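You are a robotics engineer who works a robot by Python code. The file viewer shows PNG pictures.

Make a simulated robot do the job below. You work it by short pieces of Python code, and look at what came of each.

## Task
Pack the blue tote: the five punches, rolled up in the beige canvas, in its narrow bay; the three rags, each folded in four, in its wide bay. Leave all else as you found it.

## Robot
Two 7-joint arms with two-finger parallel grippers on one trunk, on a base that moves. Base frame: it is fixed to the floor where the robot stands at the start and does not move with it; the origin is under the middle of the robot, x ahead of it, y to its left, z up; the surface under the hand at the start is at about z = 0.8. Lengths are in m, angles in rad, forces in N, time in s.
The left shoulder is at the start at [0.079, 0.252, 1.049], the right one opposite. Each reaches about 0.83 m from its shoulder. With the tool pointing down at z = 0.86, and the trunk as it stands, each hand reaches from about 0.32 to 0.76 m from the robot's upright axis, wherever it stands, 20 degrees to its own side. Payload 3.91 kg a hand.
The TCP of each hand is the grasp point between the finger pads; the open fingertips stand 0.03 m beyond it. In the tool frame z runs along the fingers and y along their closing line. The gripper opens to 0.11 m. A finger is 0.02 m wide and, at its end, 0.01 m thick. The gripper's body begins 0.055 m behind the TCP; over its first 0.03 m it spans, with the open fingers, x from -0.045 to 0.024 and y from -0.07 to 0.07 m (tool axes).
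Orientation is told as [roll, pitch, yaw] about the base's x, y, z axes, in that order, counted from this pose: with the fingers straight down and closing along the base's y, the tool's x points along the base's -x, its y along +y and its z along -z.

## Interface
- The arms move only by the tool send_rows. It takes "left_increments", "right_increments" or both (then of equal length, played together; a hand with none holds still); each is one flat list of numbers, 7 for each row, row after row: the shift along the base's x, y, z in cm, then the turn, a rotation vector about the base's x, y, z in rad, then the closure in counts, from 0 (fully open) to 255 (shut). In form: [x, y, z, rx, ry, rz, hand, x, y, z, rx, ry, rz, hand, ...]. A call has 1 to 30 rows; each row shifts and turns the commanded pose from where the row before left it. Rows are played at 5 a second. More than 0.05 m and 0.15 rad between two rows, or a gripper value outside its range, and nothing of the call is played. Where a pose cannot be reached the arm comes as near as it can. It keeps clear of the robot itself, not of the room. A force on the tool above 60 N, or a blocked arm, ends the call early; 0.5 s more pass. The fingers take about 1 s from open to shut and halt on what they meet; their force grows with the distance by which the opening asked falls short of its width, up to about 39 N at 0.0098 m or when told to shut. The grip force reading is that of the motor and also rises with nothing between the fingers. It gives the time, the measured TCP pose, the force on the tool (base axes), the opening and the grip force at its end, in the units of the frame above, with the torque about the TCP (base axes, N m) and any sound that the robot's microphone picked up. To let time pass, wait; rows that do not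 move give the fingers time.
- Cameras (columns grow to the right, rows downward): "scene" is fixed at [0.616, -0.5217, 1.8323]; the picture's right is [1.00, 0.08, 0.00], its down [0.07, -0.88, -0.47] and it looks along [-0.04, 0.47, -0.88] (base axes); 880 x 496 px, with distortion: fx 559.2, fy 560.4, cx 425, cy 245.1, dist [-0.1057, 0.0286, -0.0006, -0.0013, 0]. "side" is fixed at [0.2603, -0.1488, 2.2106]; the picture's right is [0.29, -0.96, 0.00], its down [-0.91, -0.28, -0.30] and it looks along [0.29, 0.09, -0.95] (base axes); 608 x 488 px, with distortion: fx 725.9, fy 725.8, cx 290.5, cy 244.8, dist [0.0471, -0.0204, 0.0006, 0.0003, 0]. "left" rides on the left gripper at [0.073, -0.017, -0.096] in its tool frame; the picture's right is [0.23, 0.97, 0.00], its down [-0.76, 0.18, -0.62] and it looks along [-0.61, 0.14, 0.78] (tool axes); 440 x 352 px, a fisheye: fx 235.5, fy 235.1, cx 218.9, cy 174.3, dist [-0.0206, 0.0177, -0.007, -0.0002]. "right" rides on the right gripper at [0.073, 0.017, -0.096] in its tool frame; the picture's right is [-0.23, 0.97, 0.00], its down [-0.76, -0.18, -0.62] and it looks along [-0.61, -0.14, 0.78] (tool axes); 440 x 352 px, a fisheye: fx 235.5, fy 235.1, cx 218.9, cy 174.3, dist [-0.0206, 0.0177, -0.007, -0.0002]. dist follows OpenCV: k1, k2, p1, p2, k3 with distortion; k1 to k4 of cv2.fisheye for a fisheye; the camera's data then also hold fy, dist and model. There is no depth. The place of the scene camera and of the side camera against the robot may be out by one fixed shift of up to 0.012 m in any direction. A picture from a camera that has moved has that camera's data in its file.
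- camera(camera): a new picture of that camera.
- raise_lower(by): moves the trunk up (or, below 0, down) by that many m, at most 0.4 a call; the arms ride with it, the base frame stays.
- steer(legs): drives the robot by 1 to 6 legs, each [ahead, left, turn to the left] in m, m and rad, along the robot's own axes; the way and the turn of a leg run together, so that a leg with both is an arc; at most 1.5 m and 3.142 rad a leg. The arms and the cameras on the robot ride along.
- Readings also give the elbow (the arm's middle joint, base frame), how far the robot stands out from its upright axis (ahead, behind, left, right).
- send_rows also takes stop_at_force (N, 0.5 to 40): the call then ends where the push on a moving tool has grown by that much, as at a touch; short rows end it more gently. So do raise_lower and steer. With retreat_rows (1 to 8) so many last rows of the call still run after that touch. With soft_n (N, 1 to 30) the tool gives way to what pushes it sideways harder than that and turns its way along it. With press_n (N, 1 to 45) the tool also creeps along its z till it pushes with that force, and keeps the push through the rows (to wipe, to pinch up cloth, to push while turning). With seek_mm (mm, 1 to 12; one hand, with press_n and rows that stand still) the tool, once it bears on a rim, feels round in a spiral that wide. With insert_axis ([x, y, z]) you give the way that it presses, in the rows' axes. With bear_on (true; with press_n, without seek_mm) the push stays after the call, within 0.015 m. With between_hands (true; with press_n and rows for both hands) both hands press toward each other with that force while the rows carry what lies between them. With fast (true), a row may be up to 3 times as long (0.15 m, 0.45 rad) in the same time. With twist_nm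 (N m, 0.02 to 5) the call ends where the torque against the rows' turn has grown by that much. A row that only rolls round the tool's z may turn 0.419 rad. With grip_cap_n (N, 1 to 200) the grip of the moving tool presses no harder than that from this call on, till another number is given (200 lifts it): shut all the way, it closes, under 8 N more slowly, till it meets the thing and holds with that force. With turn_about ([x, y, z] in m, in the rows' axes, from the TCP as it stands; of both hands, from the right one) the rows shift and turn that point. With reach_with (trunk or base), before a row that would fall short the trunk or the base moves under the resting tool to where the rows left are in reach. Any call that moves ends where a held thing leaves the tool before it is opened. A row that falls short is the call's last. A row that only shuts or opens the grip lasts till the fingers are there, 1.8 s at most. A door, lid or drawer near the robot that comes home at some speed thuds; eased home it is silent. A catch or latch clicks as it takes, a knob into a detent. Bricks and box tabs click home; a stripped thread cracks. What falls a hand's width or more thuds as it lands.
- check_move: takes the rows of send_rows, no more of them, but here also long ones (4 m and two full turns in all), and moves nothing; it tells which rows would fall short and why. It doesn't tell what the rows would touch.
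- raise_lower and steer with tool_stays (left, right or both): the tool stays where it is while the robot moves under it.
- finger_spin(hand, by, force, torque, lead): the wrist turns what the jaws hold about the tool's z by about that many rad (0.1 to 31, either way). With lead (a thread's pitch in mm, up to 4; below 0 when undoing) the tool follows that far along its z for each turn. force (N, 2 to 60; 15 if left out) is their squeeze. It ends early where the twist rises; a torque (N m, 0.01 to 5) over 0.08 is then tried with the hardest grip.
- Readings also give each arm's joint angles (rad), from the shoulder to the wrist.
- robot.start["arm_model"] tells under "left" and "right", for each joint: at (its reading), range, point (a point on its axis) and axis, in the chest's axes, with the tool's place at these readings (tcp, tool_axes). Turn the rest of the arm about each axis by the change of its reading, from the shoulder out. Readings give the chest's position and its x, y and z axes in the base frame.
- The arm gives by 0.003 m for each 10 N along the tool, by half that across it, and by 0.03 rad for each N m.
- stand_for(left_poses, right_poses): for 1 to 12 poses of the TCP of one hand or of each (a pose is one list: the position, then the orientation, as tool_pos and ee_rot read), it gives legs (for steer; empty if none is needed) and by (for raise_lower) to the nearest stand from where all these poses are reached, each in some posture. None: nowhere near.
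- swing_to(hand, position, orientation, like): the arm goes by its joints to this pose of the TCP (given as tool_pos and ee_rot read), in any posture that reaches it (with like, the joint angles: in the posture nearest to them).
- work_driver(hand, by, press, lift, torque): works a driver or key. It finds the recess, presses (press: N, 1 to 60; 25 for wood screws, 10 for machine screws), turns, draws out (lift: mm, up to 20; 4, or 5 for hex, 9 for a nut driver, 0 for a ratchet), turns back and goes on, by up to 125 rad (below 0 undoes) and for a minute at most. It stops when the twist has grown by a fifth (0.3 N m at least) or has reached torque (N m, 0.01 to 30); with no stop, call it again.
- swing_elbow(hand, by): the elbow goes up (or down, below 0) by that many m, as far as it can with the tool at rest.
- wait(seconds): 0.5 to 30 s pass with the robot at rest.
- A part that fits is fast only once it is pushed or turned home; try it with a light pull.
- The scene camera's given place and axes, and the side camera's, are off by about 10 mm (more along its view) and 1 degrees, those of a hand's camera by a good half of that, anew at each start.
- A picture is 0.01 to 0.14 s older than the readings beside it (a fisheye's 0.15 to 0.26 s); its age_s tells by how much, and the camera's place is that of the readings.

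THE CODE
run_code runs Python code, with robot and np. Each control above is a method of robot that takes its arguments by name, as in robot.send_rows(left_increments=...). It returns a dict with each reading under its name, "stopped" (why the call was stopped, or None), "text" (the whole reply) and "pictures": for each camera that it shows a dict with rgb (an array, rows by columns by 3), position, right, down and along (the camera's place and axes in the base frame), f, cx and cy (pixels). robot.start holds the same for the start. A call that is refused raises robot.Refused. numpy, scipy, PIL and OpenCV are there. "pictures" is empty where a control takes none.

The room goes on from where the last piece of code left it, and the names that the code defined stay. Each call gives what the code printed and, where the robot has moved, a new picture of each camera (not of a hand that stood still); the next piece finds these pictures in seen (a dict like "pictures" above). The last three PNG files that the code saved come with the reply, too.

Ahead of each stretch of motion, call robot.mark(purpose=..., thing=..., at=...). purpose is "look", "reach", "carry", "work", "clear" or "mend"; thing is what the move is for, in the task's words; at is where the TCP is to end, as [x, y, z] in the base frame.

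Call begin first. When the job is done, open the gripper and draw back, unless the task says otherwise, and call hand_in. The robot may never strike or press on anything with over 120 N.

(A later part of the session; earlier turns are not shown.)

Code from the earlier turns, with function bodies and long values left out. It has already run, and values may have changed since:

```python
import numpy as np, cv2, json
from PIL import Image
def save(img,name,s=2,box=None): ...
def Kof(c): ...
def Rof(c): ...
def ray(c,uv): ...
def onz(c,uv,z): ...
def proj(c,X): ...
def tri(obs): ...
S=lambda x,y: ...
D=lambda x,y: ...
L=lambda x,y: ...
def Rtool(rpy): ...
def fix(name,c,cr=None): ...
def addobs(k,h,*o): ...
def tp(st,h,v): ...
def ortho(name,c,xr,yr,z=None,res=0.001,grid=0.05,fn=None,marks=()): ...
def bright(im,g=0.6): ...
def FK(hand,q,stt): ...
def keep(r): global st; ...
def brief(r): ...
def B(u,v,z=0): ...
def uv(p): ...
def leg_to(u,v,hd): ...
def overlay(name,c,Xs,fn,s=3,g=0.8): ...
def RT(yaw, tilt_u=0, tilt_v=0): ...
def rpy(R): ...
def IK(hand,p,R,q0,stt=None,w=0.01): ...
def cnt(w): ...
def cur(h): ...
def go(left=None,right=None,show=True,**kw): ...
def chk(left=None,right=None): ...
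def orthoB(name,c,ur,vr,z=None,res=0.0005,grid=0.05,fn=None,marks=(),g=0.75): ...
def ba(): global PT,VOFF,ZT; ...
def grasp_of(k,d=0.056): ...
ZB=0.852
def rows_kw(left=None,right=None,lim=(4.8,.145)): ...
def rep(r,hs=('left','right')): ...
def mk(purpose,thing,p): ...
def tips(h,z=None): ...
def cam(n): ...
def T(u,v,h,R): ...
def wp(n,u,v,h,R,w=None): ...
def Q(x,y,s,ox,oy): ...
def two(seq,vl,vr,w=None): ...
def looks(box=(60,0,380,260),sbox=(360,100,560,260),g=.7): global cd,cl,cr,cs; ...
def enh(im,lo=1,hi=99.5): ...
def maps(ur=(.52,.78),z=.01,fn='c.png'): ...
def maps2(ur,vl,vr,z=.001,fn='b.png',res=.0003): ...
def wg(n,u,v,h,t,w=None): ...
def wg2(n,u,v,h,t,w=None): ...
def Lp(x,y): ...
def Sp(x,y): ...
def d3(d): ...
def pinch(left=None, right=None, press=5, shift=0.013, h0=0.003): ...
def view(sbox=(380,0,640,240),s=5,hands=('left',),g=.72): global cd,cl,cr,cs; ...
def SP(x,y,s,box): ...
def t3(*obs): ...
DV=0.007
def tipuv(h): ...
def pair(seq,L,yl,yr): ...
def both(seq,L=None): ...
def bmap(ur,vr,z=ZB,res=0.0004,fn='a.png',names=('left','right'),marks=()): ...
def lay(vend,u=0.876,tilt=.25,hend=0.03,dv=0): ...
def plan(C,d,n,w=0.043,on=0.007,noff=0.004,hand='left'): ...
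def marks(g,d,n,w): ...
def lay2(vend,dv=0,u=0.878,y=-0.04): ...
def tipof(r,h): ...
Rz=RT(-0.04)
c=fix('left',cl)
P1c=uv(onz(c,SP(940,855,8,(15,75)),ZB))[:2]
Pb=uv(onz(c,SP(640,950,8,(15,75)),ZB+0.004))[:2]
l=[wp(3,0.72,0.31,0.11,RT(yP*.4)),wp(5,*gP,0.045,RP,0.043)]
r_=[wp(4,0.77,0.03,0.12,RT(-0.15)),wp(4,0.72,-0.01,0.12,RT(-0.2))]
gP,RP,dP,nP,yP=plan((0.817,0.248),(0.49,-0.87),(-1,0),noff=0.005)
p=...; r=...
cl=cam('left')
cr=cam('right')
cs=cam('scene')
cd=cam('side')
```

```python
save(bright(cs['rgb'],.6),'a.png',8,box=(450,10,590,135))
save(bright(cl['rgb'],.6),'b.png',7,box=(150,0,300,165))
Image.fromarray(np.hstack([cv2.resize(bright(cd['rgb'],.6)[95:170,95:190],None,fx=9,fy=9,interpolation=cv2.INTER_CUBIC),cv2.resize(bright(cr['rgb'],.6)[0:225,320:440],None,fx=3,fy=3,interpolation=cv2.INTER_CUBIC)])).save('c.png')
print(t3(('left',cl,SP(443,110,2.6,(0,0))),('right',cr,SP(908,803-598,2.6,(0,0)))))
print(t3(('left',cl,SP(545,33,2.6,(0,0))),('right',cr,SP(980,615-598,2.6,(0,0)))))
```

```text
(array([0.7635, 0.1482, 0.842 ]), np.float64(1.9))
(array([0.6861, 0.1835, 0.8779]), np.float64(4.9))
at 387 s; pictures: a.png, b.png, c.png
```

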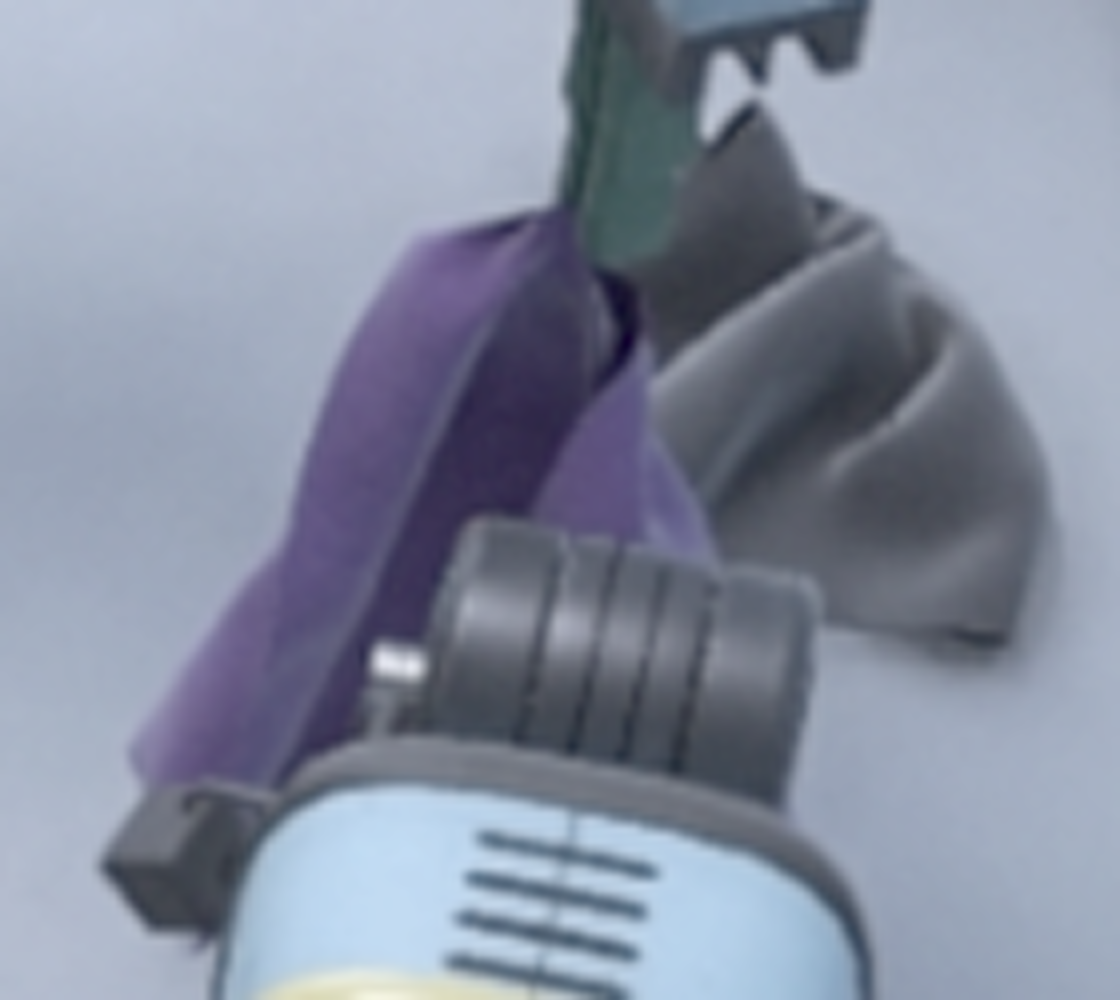

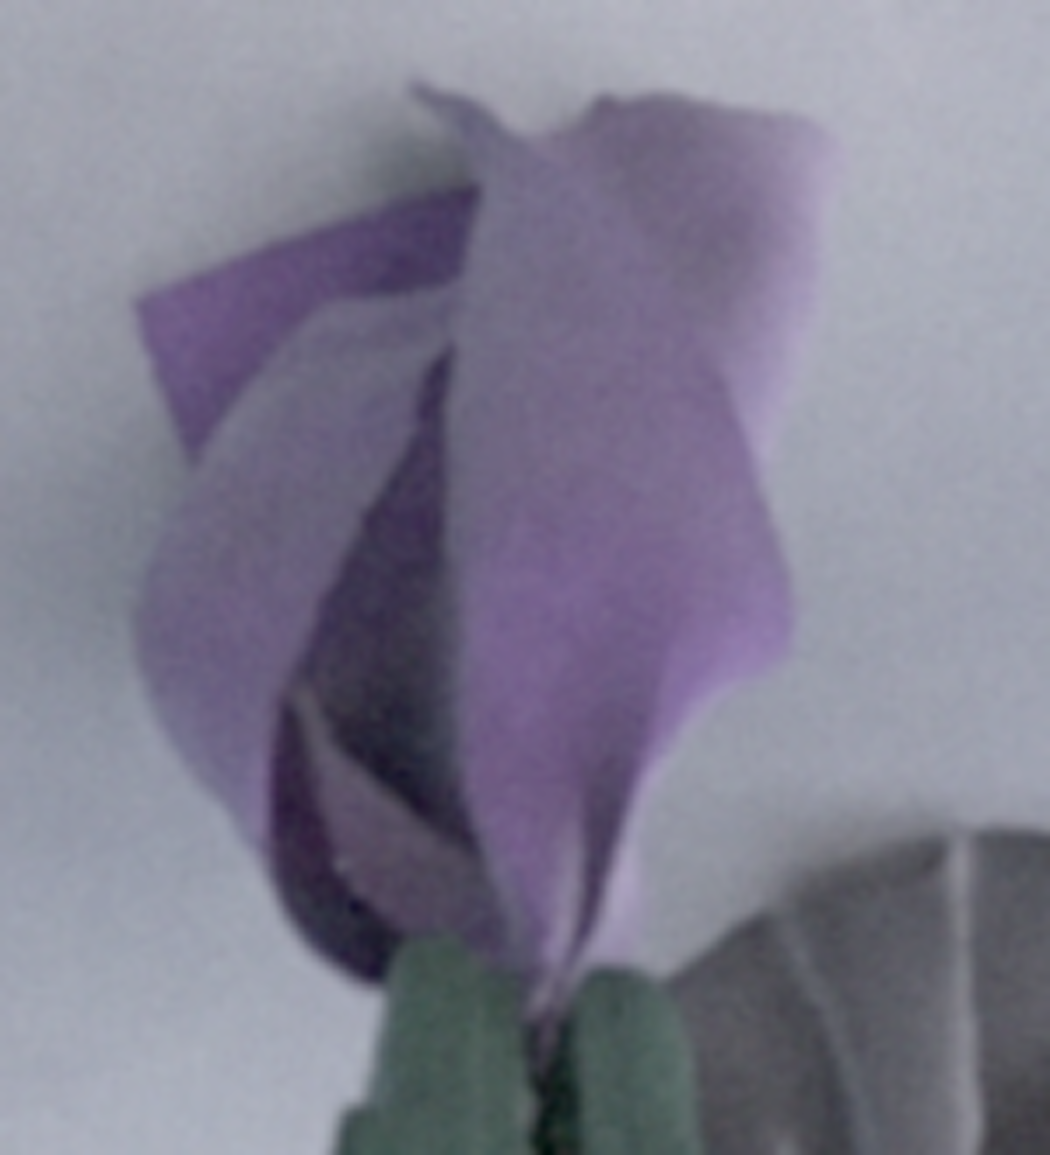

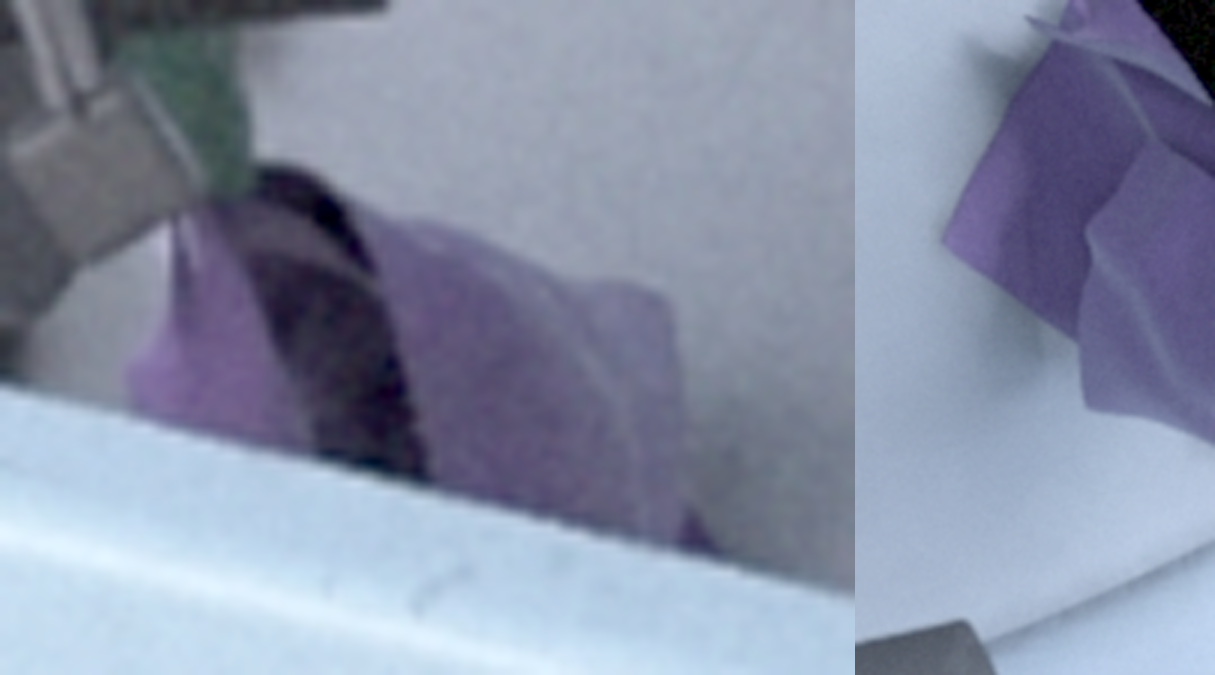

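```python
def ok(left=None,right=None):
    import io,contextlib
    b=io.StringIO()
    with contextlib.redirect_stdout(b): chk(left,right)
    s=b.getvalue(); 
    if 'every row is in reach' not in s: print(s); return False
    return True
l=[wp(4,0.755,0.30,0.18,RT(0.25)),wp(5,0.735,0.365,0.085,RT(0.15))]
r_=[wp(4,0.735,0.04,0.11,RT(0.0),0.043),wp(5,0.755,0.14,0.075,RT(0.2),0.043)]
if ok(l,r_):
    mk('mend','the purple rag',r_[-1][1])
    r=go(l,r_)
cl=cam('left');cr=cam('right');cs=cam('scene');cd=cam('side')
save(np.vstack([bright(cl['rgb'],.7)[:230],bright(cr['rgb'],.7)[:230]]),'a.png',2.6)
bmap((0.64,0.88),(0.08,0.40),res=0.00035,fn='b.png')
```

```text
t 393.1 stopped: None
  left uvz [0.7351 0.3653 0.967 ] rpy [0.003, 0.004, 0.25] w 0.0031 gf 16.2 F [-0.2, 0.5, -0.5] T [-0.07, 0.0, 0.01] q [1.988, 0.857, -2.082, 1.758, -1.508, 1.196, -2.133]
  right uvz [0.7543 0.1407 0.957 ] rpy [-0.004, 0.005, 0.3] w 0.0429 gf 0.1 F [0.0, 0.0, -0.2] T [0.01, 0.01, 0.02] q [1.691, -0.052, -1.714, 1.138, -1.606, 1.408, -2.147]
at 393 s; pictures: scene, right, left, side, a.png, b.png
```

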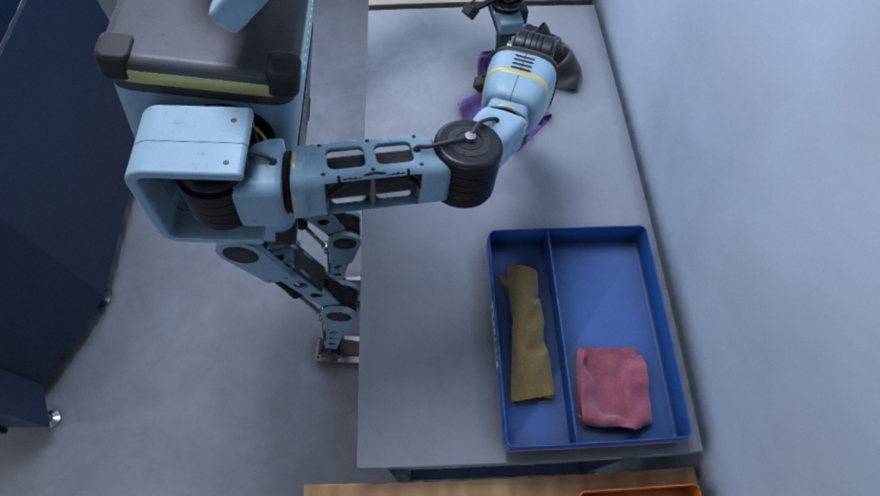

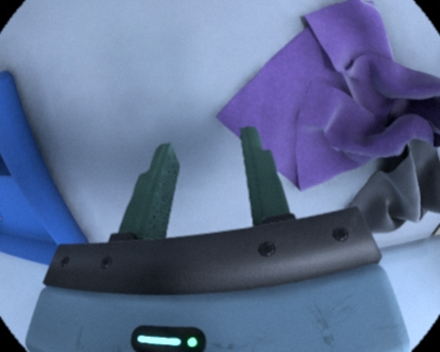

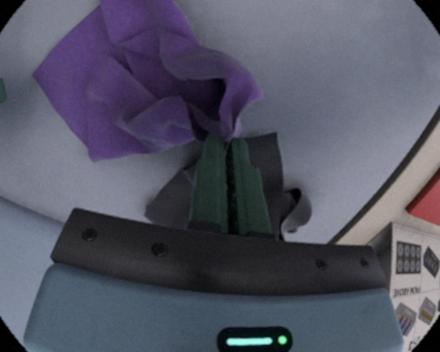

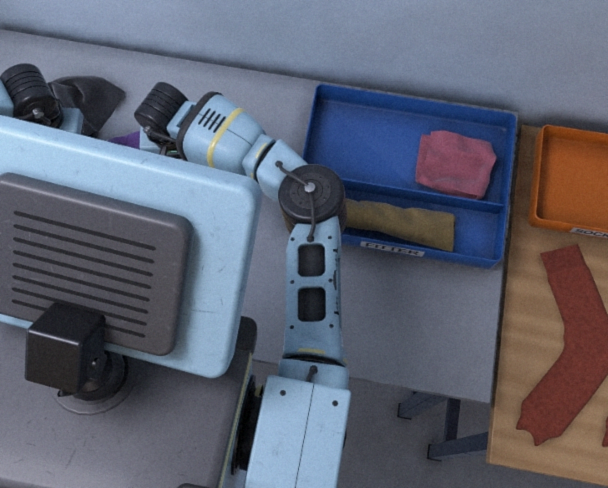

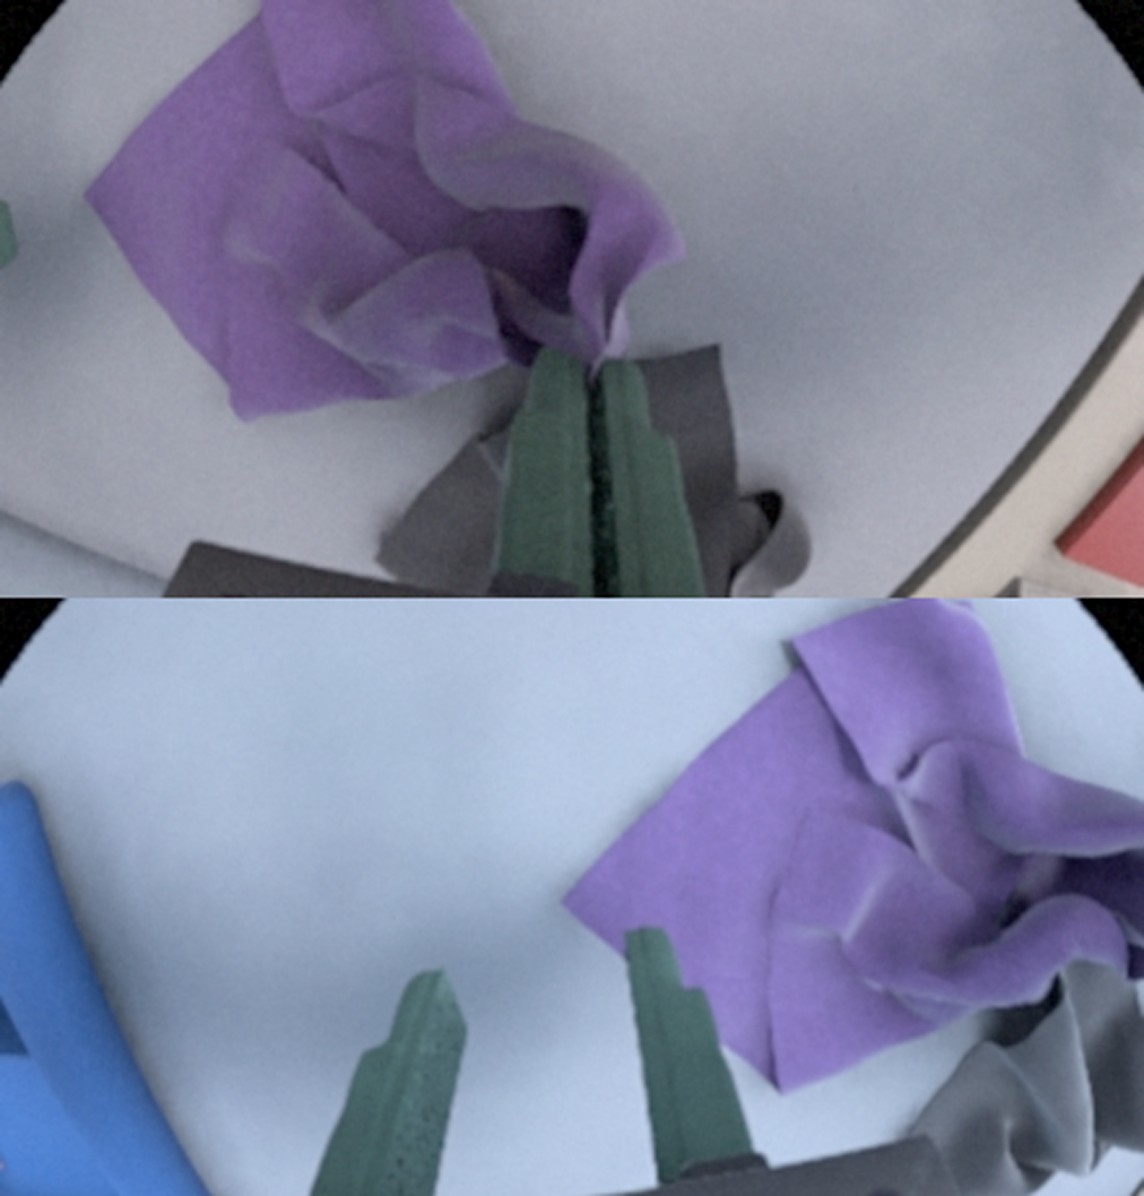

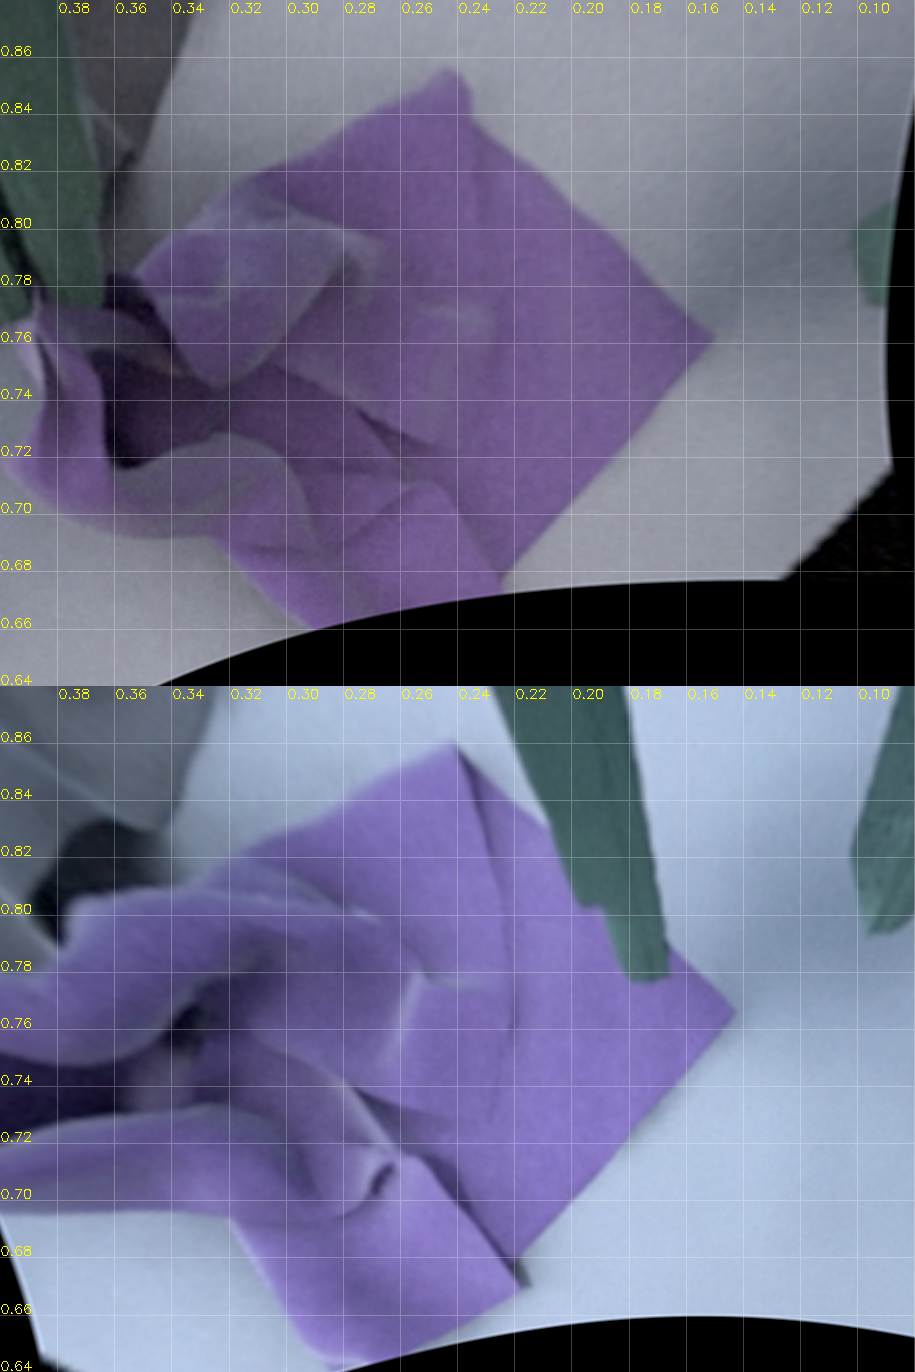

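```python
g,Rr_,d,n,yr=plan((0.766,0.1435),(-0.75,0.66),(1,1),hand='right',noff=0.005); print(g,yr)
w0=[wp(5,*g,0.025,Rr_,0.043),wp(2,*g,0.0025,Rr_)]
if ok(right=w0+[wp(3,*(g+.012*d),0.002,Rr_)]):
    mk('reach','the purple rag',T(*g,0.003,Rr_))
    r=go(right=w0,show=False)
    r=go(right=[(3,None,None,None)],press_n=7,show=False)
    r=go(right=[(4,cur('right')[0]+.012*d3(d),None,0.0),(2,None,None,None)],press_n=7)
    if r['right_width']>0.001:
        l=[wp(3,0.73,0.365,0.14,RT(0.2)),wp(6,0.70,0.355,0.225,RT(0.25))]
        r_=[wp(3,0.725,0.16,0.07,RT(0.7)),wp(6,0.575,0.15,0.225,RT(0.3))]
        if ok(l,r_):
            mk('mend','the purple rag',r_[-1][1]); r=go(l,r_)
cl=cam('left');cr=cam('right');cs=cam('scene');cd=cam('side')
save(np.vstack([bright(cl['rgb'],.7)[:230],bright(cr['rgb'],.7)[:230]]),'a.png',2.6)
save(bright(cs['rgb'],.65),'b.png',6,box=(400,0,600,150))
```

```text
[0.7479 0.1661] 0.8491414759301354
t 398.1 stopped: None
  right uvz [0.7392 0.1738 0.8837] rpy [0.003, -0.005, 0.953] w 0.0023 gf 38.7 F [0.4, -0.7, 7.1] T [0.02, -0.07, 0.02] q [1.564, -0.175, -1.785, 0.977, -1.665, 1.297, -2.808]
t 400.5 stopped: None
  left uvz [0.7004 0.3557 1.1068] rpy [0.002, -0.005, 0.354] w 0.0031 gf 16.4 F [0.5, 0.2, -0.3] T [-0.04, 0.06, 0.01] q [2.258, 0.946, -1.974, 1.932, -1.337, 1.459, -1.963]
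  right uvz [0.5745 0.1493 1.105 ] rpy [-0.004, 0.002, 0.398] w 0.0023 gf 38.6 F [0.3, 0.1, 0.3] T [0.0, 0.06, 0.05] q [1.937, 0.026, -1.52, 1.836, -1.419, 1.588, -1.63]
at 401 s; pictures: scene, right, left, side, a.png, b.png
```

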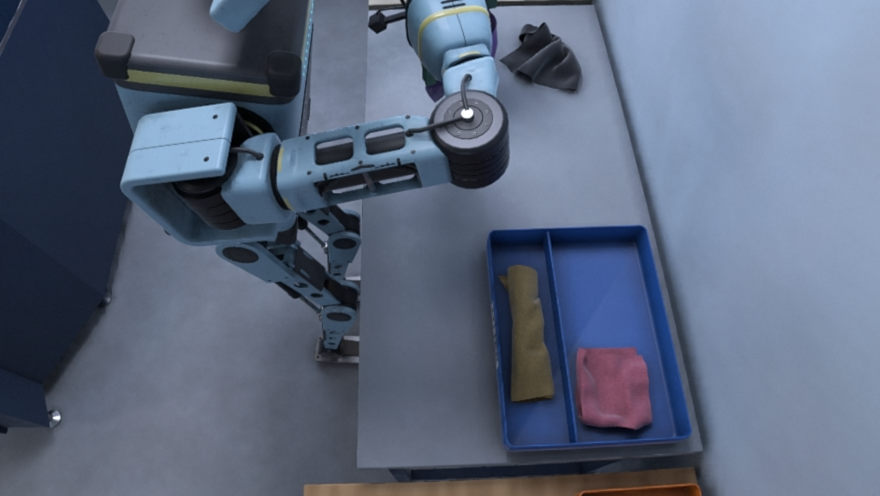

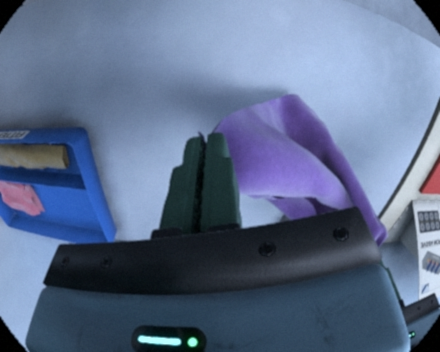

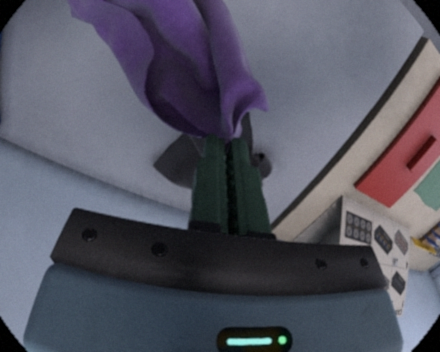

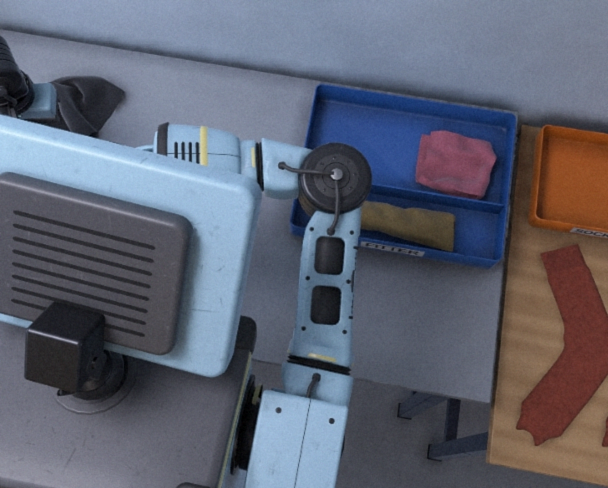

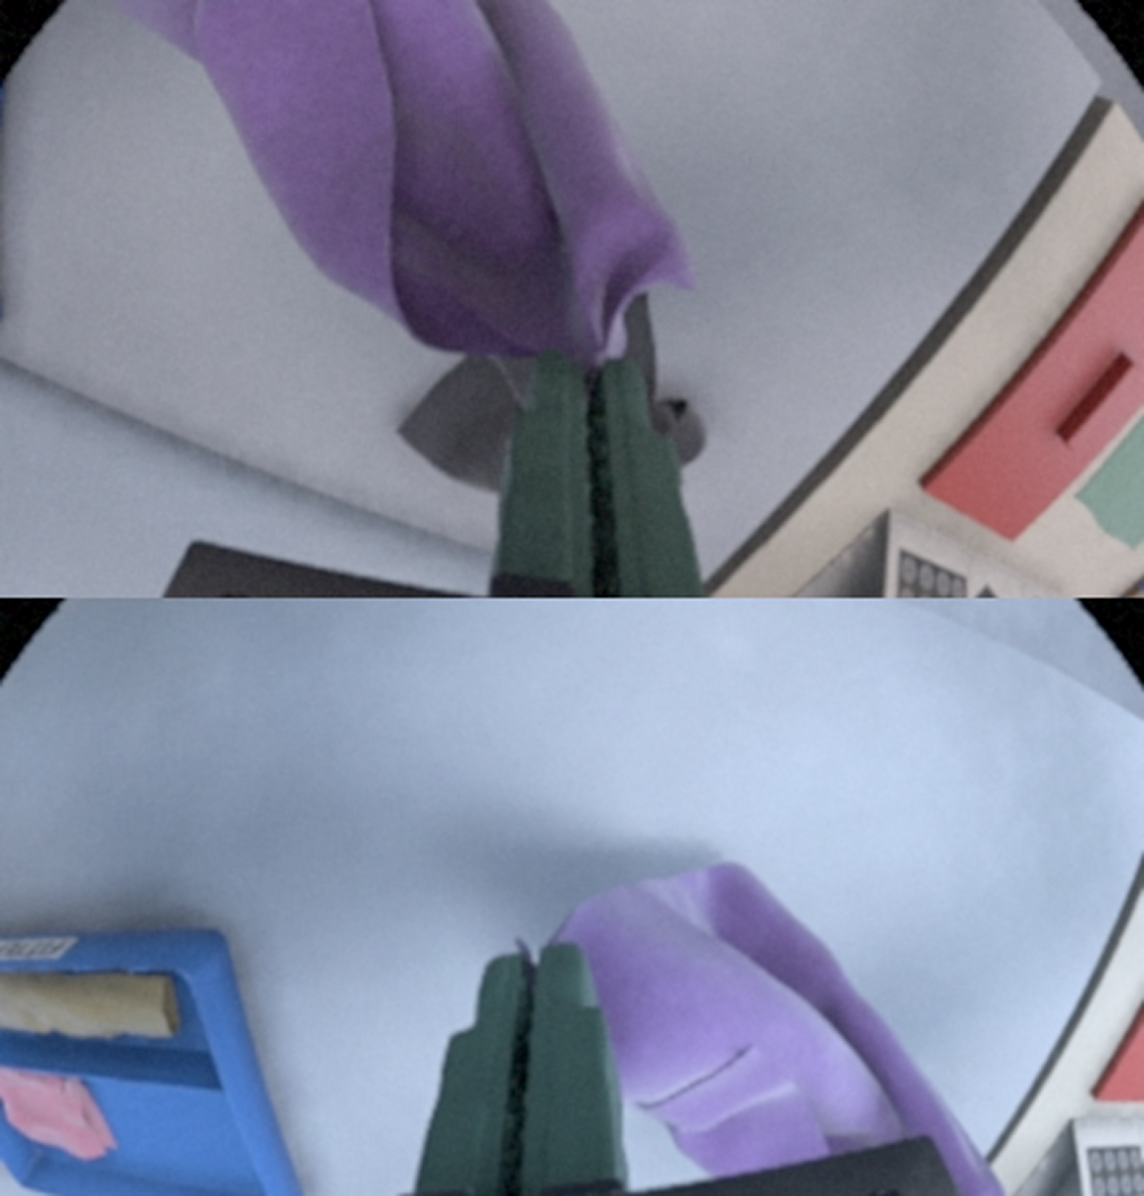

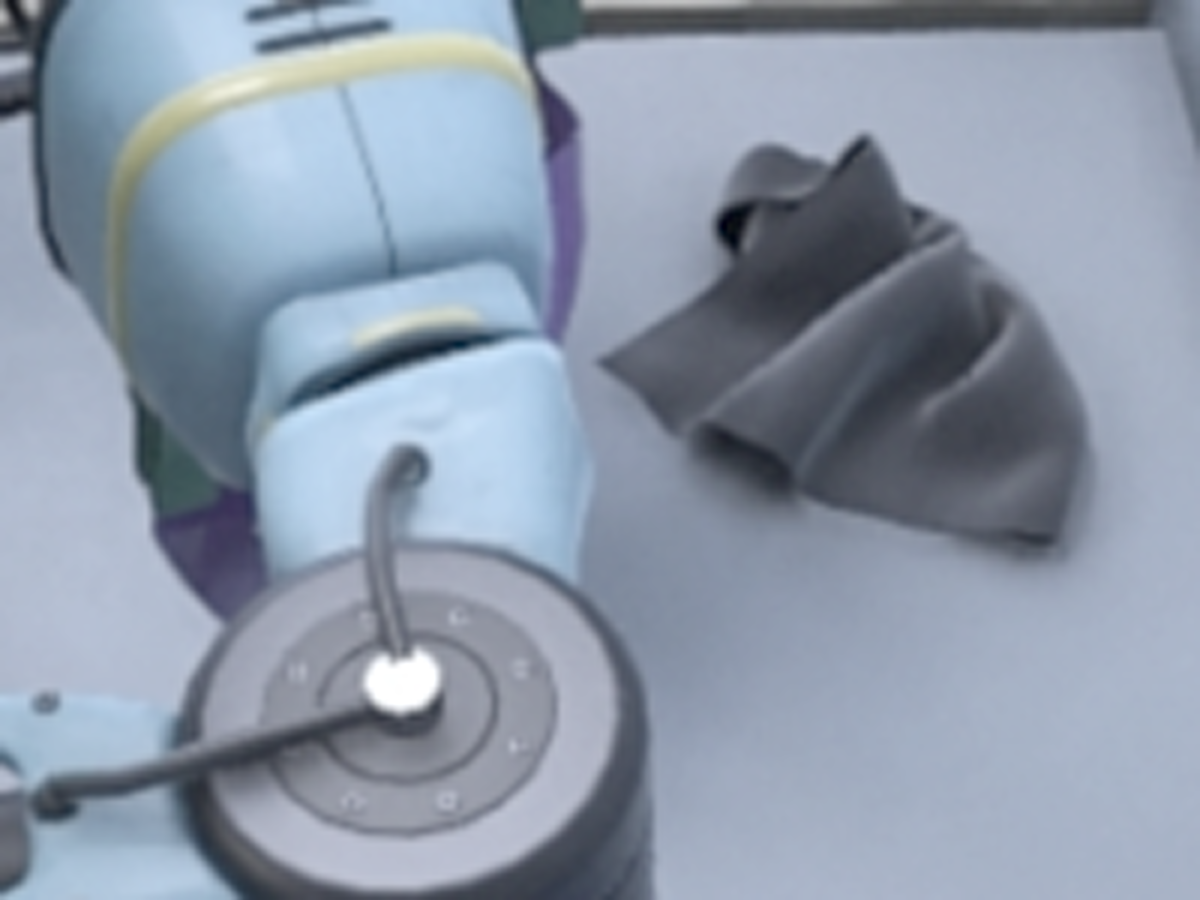

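```python
save(bright(cr['rgb'],.9),'a.png',6,box=(185,75,405,255))
save(bright(cl['rgb'],.6),'b.png',5,box=(40,0,300,165))
```

```text
at 401 s; pictures: a.png, b.png
```

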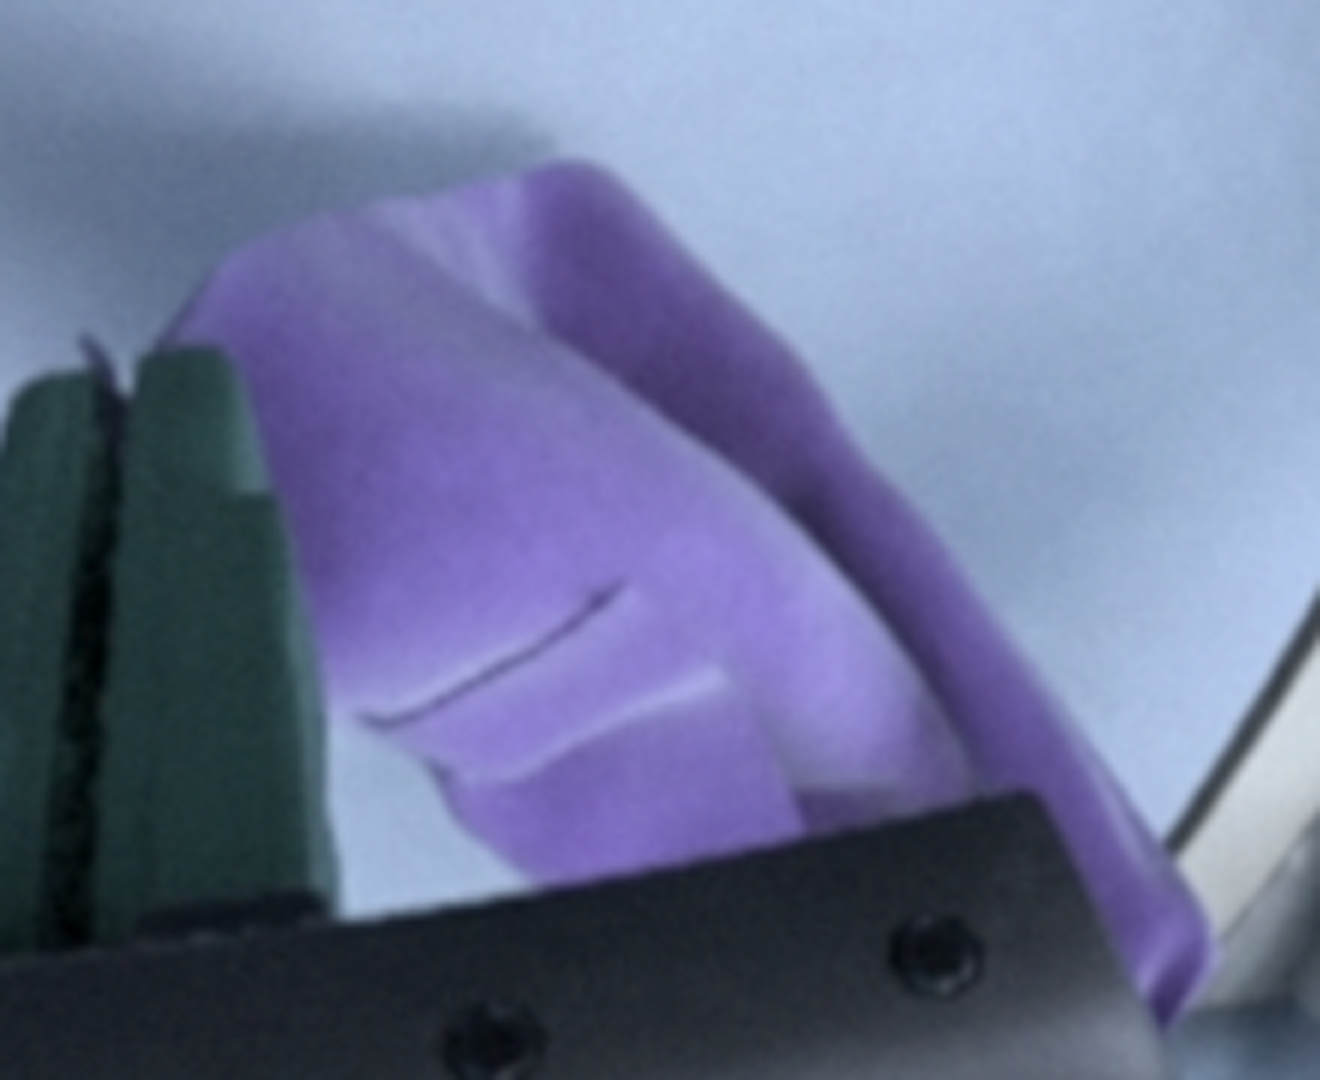

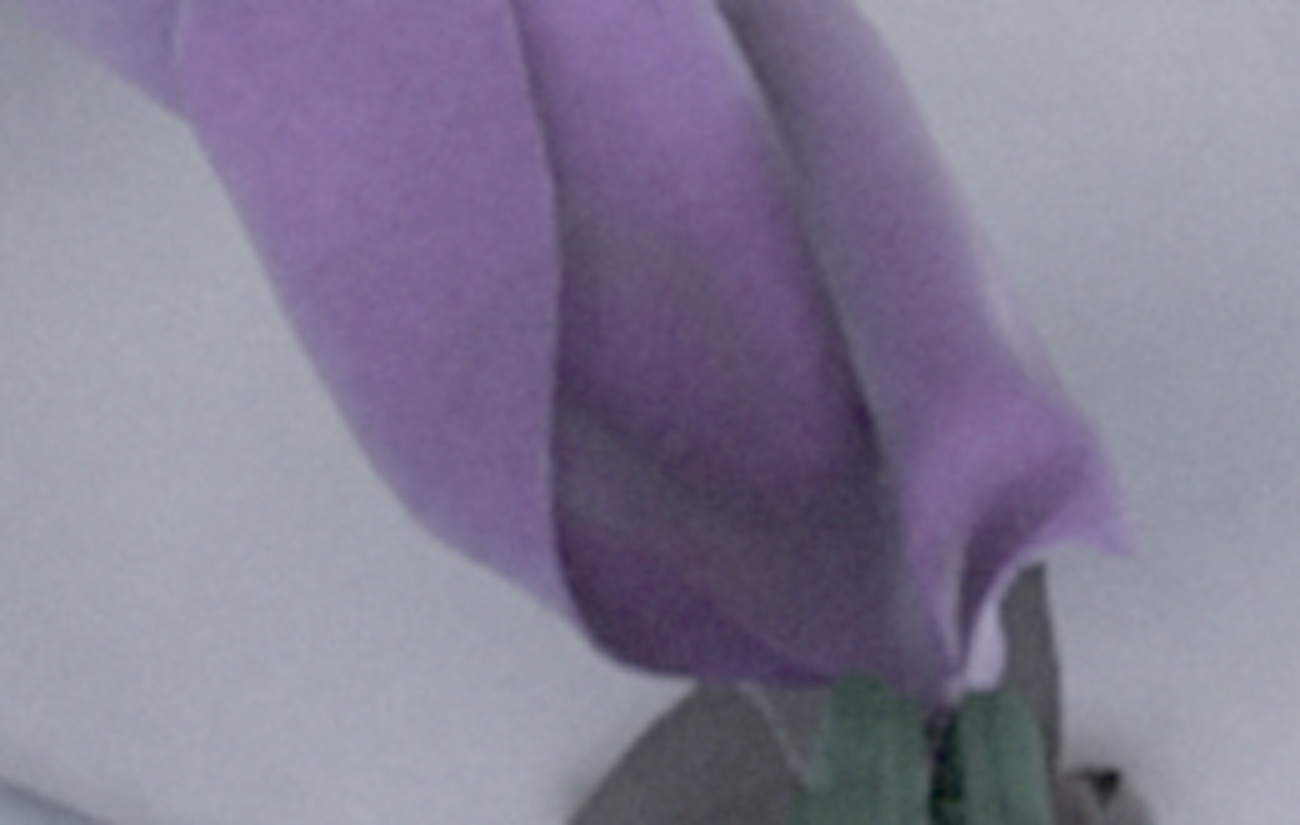

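```python
c=fix('right',cr)
tl=tipuv('left')-[0,DV,0];tr=tipuv('right')
for h in (0,0.02,0.04,0.06,0.08,0.10,0.12):
    q=uv(onz(c,SP(580,160,6,(185,75)),ZB+h))-[0,0,ZB]; print(h,q,np.linalg.norm(q-tl).round(3),np.linalg.norm(q-tr).round(3))
```

```text
0 [0.6138 0.2569 0.    ] 0.258 0.251
0.02 [0.6071 0.2508 0.02  ] 0.246 0.229
0.04 [0.6003 0.2447 0.04  ] 0.235 0.208
0.06 [0.5936 0.2386 0.06  ] 0.225 0.187
0.08 [0.5869 0.2325 0.08  ] 0.218 0.166
0.1 [0.5801 0.2264 0.1   ] 0.212 0.145
0.12 [0.5734 0.2203 0.12  ] 0.209 0.125
at 401 s; pictures: none, as the robot has not moved
```

```python
pd=np.array([0.84,-0.54]); l0=np.array([0.70,0.355]); r0=np.array([0.575,0.15])
S=[(2,0.03,0.19),(3,0.095,0.135),(3,0.155,0.075),(2,0.19,0.04)]
l=[wp(n,*(l0+pd*s),h,RT(0.25+0.3*s/0.19)) for n,s,h in S]
r_=[wp(n,*(r0+pd*s),h,RT(0.3)) for n,s,h in S]
if ok(l,r_):
    mk('mend','the purple rag',r_[-1][1]); r=go(l,r_)
cl=cam('left');cr=cam('right');cs=cam('scene');cd=cam('side')
save(np.vstack([bright(cl['rgb'],.7)[:230],bright(cr['rgb'],.7)[:230]]),'a.png',2.6)
save(bright(cs['rgb'],.65),'b.png',6,box=(400,40,600,190))
```

```text
t 407.0 stopped: None
  left uvz [0.8599 0.2517 0.9227] rpy [-0.007, 0.0, 0.646] w 0.0031 gf 16.6 F [0.0, 0.3, -0.2] T [-0.04, 0.02, -0.04] q [1.772, 0.326, -1.983, 1.021, -1.36, 1.197, -1.932]
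  right uvz [0.7346 0.0478 0.9219] rpy [0.005, -0.002, 0.4] w 0.0023 gf 39.0 F [-0.4, 0.1, 0.2] T [0.0, -0.02, 0.06] q [1.651, 0.243, -1.751, 1.475, -1.693, 1.34, -2.187]
at 407 s; pictures: scene, right, left, side, a.png, b.png
```

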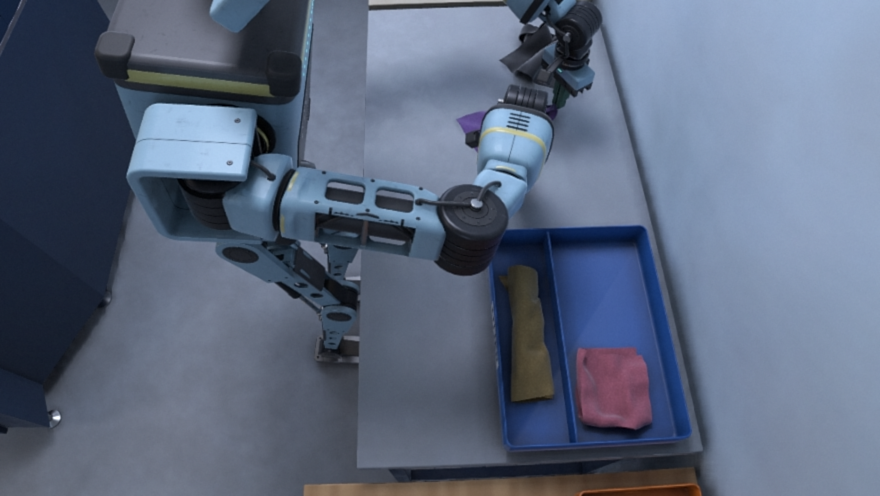

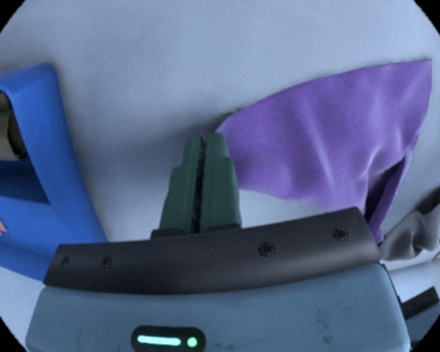

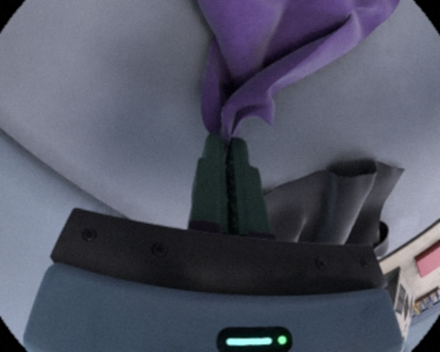

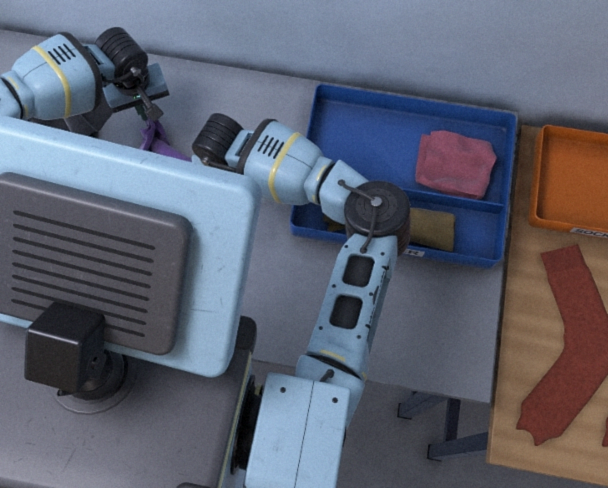

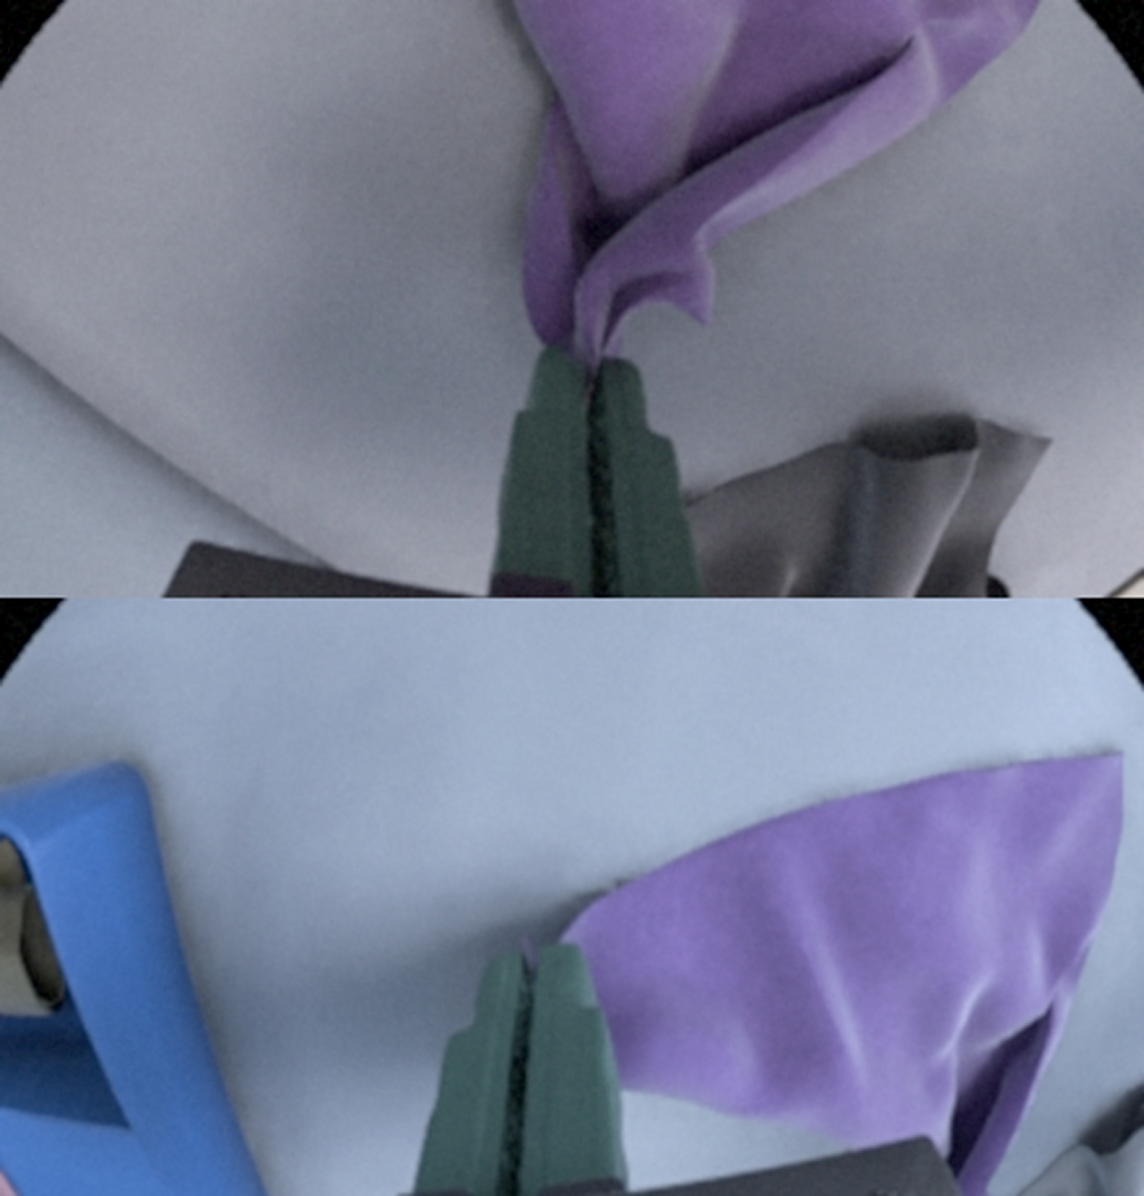

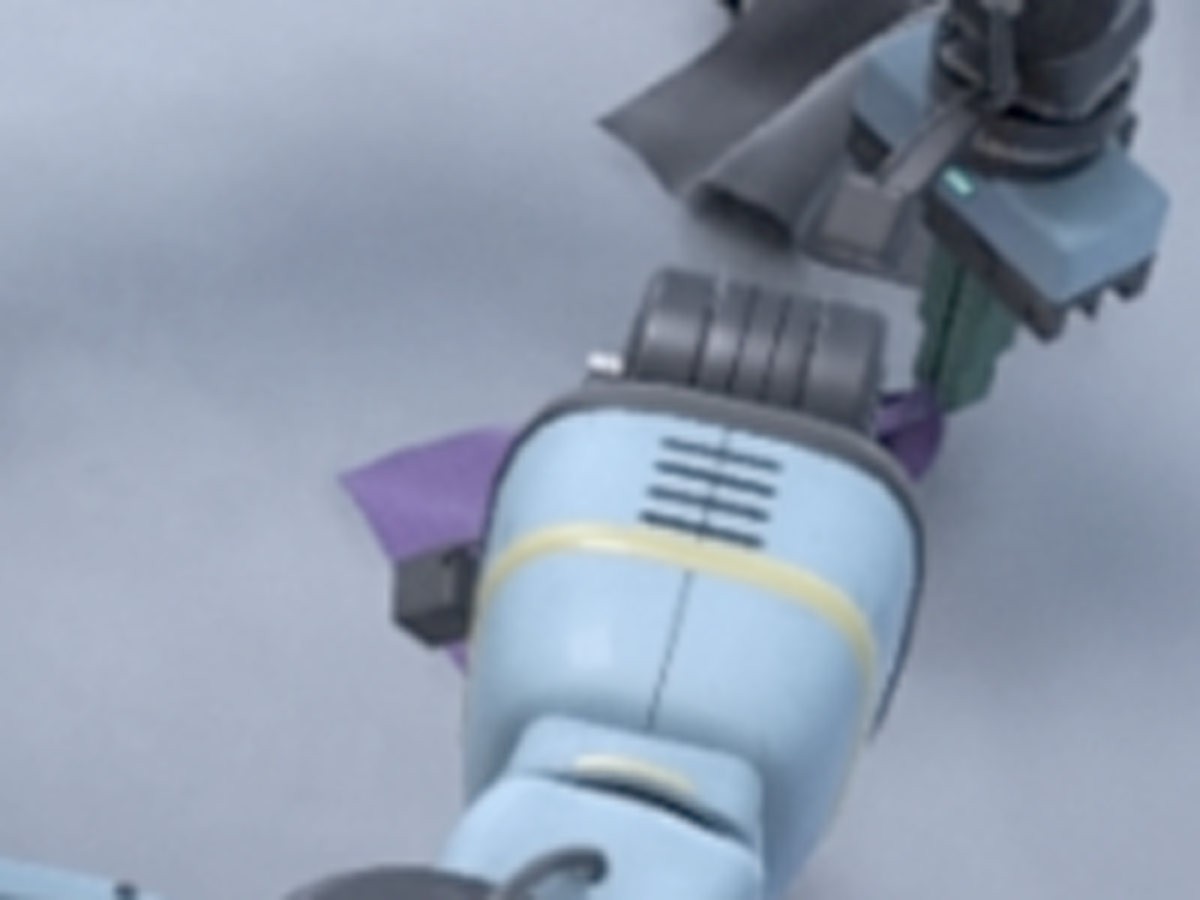

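```python
c=fix('scene',cs)
Yc=uv(onz(c,SP(338,478,6,(400,40)),ZB-.003))[:2]; Yb=uv(onz(c,SP(460,665,6,(400,40)),ZB-.003))[:2]
c=fix('right',cr); print(Yc,Yb,uv(onz(c,SP(1122,752-598,2.6,(0,0)),ZB)),uv(onz(c,SP(800,806-598,2.6,(0,0)),ZB)))
gP,RP,dP,nP,yP=plan(Yc+[0,DV],Yb-Yc,(1,0),noff=0.005); print(gP,yP)
p=tipuv('left')
l1=[wp(3,p[0],p[1],p[2],RT(0.55),0.035),wp(3,0.84,0.27,0.09,RT(0.55),0.043)]
l2=[wp(4,0.72,0.26,0.085,RT(0.5)),wp(4,*gP,0.045,RP,0.043)]
if ok(l1+l2):
    mk('reach','the purple rag',T(*gP,0.003,RP)); r=go(l1+l2)
cl=cam('left');cr=cam('right');cs=cam('scene');cd=cam('side')
save(np.vstack([bright(cl['rgb'],.7)[:230],bright(cr['rgb'],.7)[:230]]),'a.png',2.6)
orthoB('left',cl,(0.58,0.74),(0.12,0.30),z=ZB,res=0.0002,grid=0.02,fn='b.png',marks=marks(gP,dP,nP,.043),g=.65);
```

```text
[0.6329 0.2462] [0.6738 0.1562] [0.6387 0.2401 0.852 ] [0.6924 0.1174 0.852 ]
[0.6492 0.2293] 0.4268895980890728
t 410.3 stopped: None
  left uvz [0.6493 0.2288 0.927 ] rpy [0.007, -0.005, 0.532] w 0.0432 gf 0.0 F [0.0, 0.4, -0.2] T [-0.05, 0.02, -0.01] q [1.937, 0.588, -2.129, 2.021, -1.681, 1.096, -1.279]
at 410 s; pictures: scene, left, side, a.png, b.png
```

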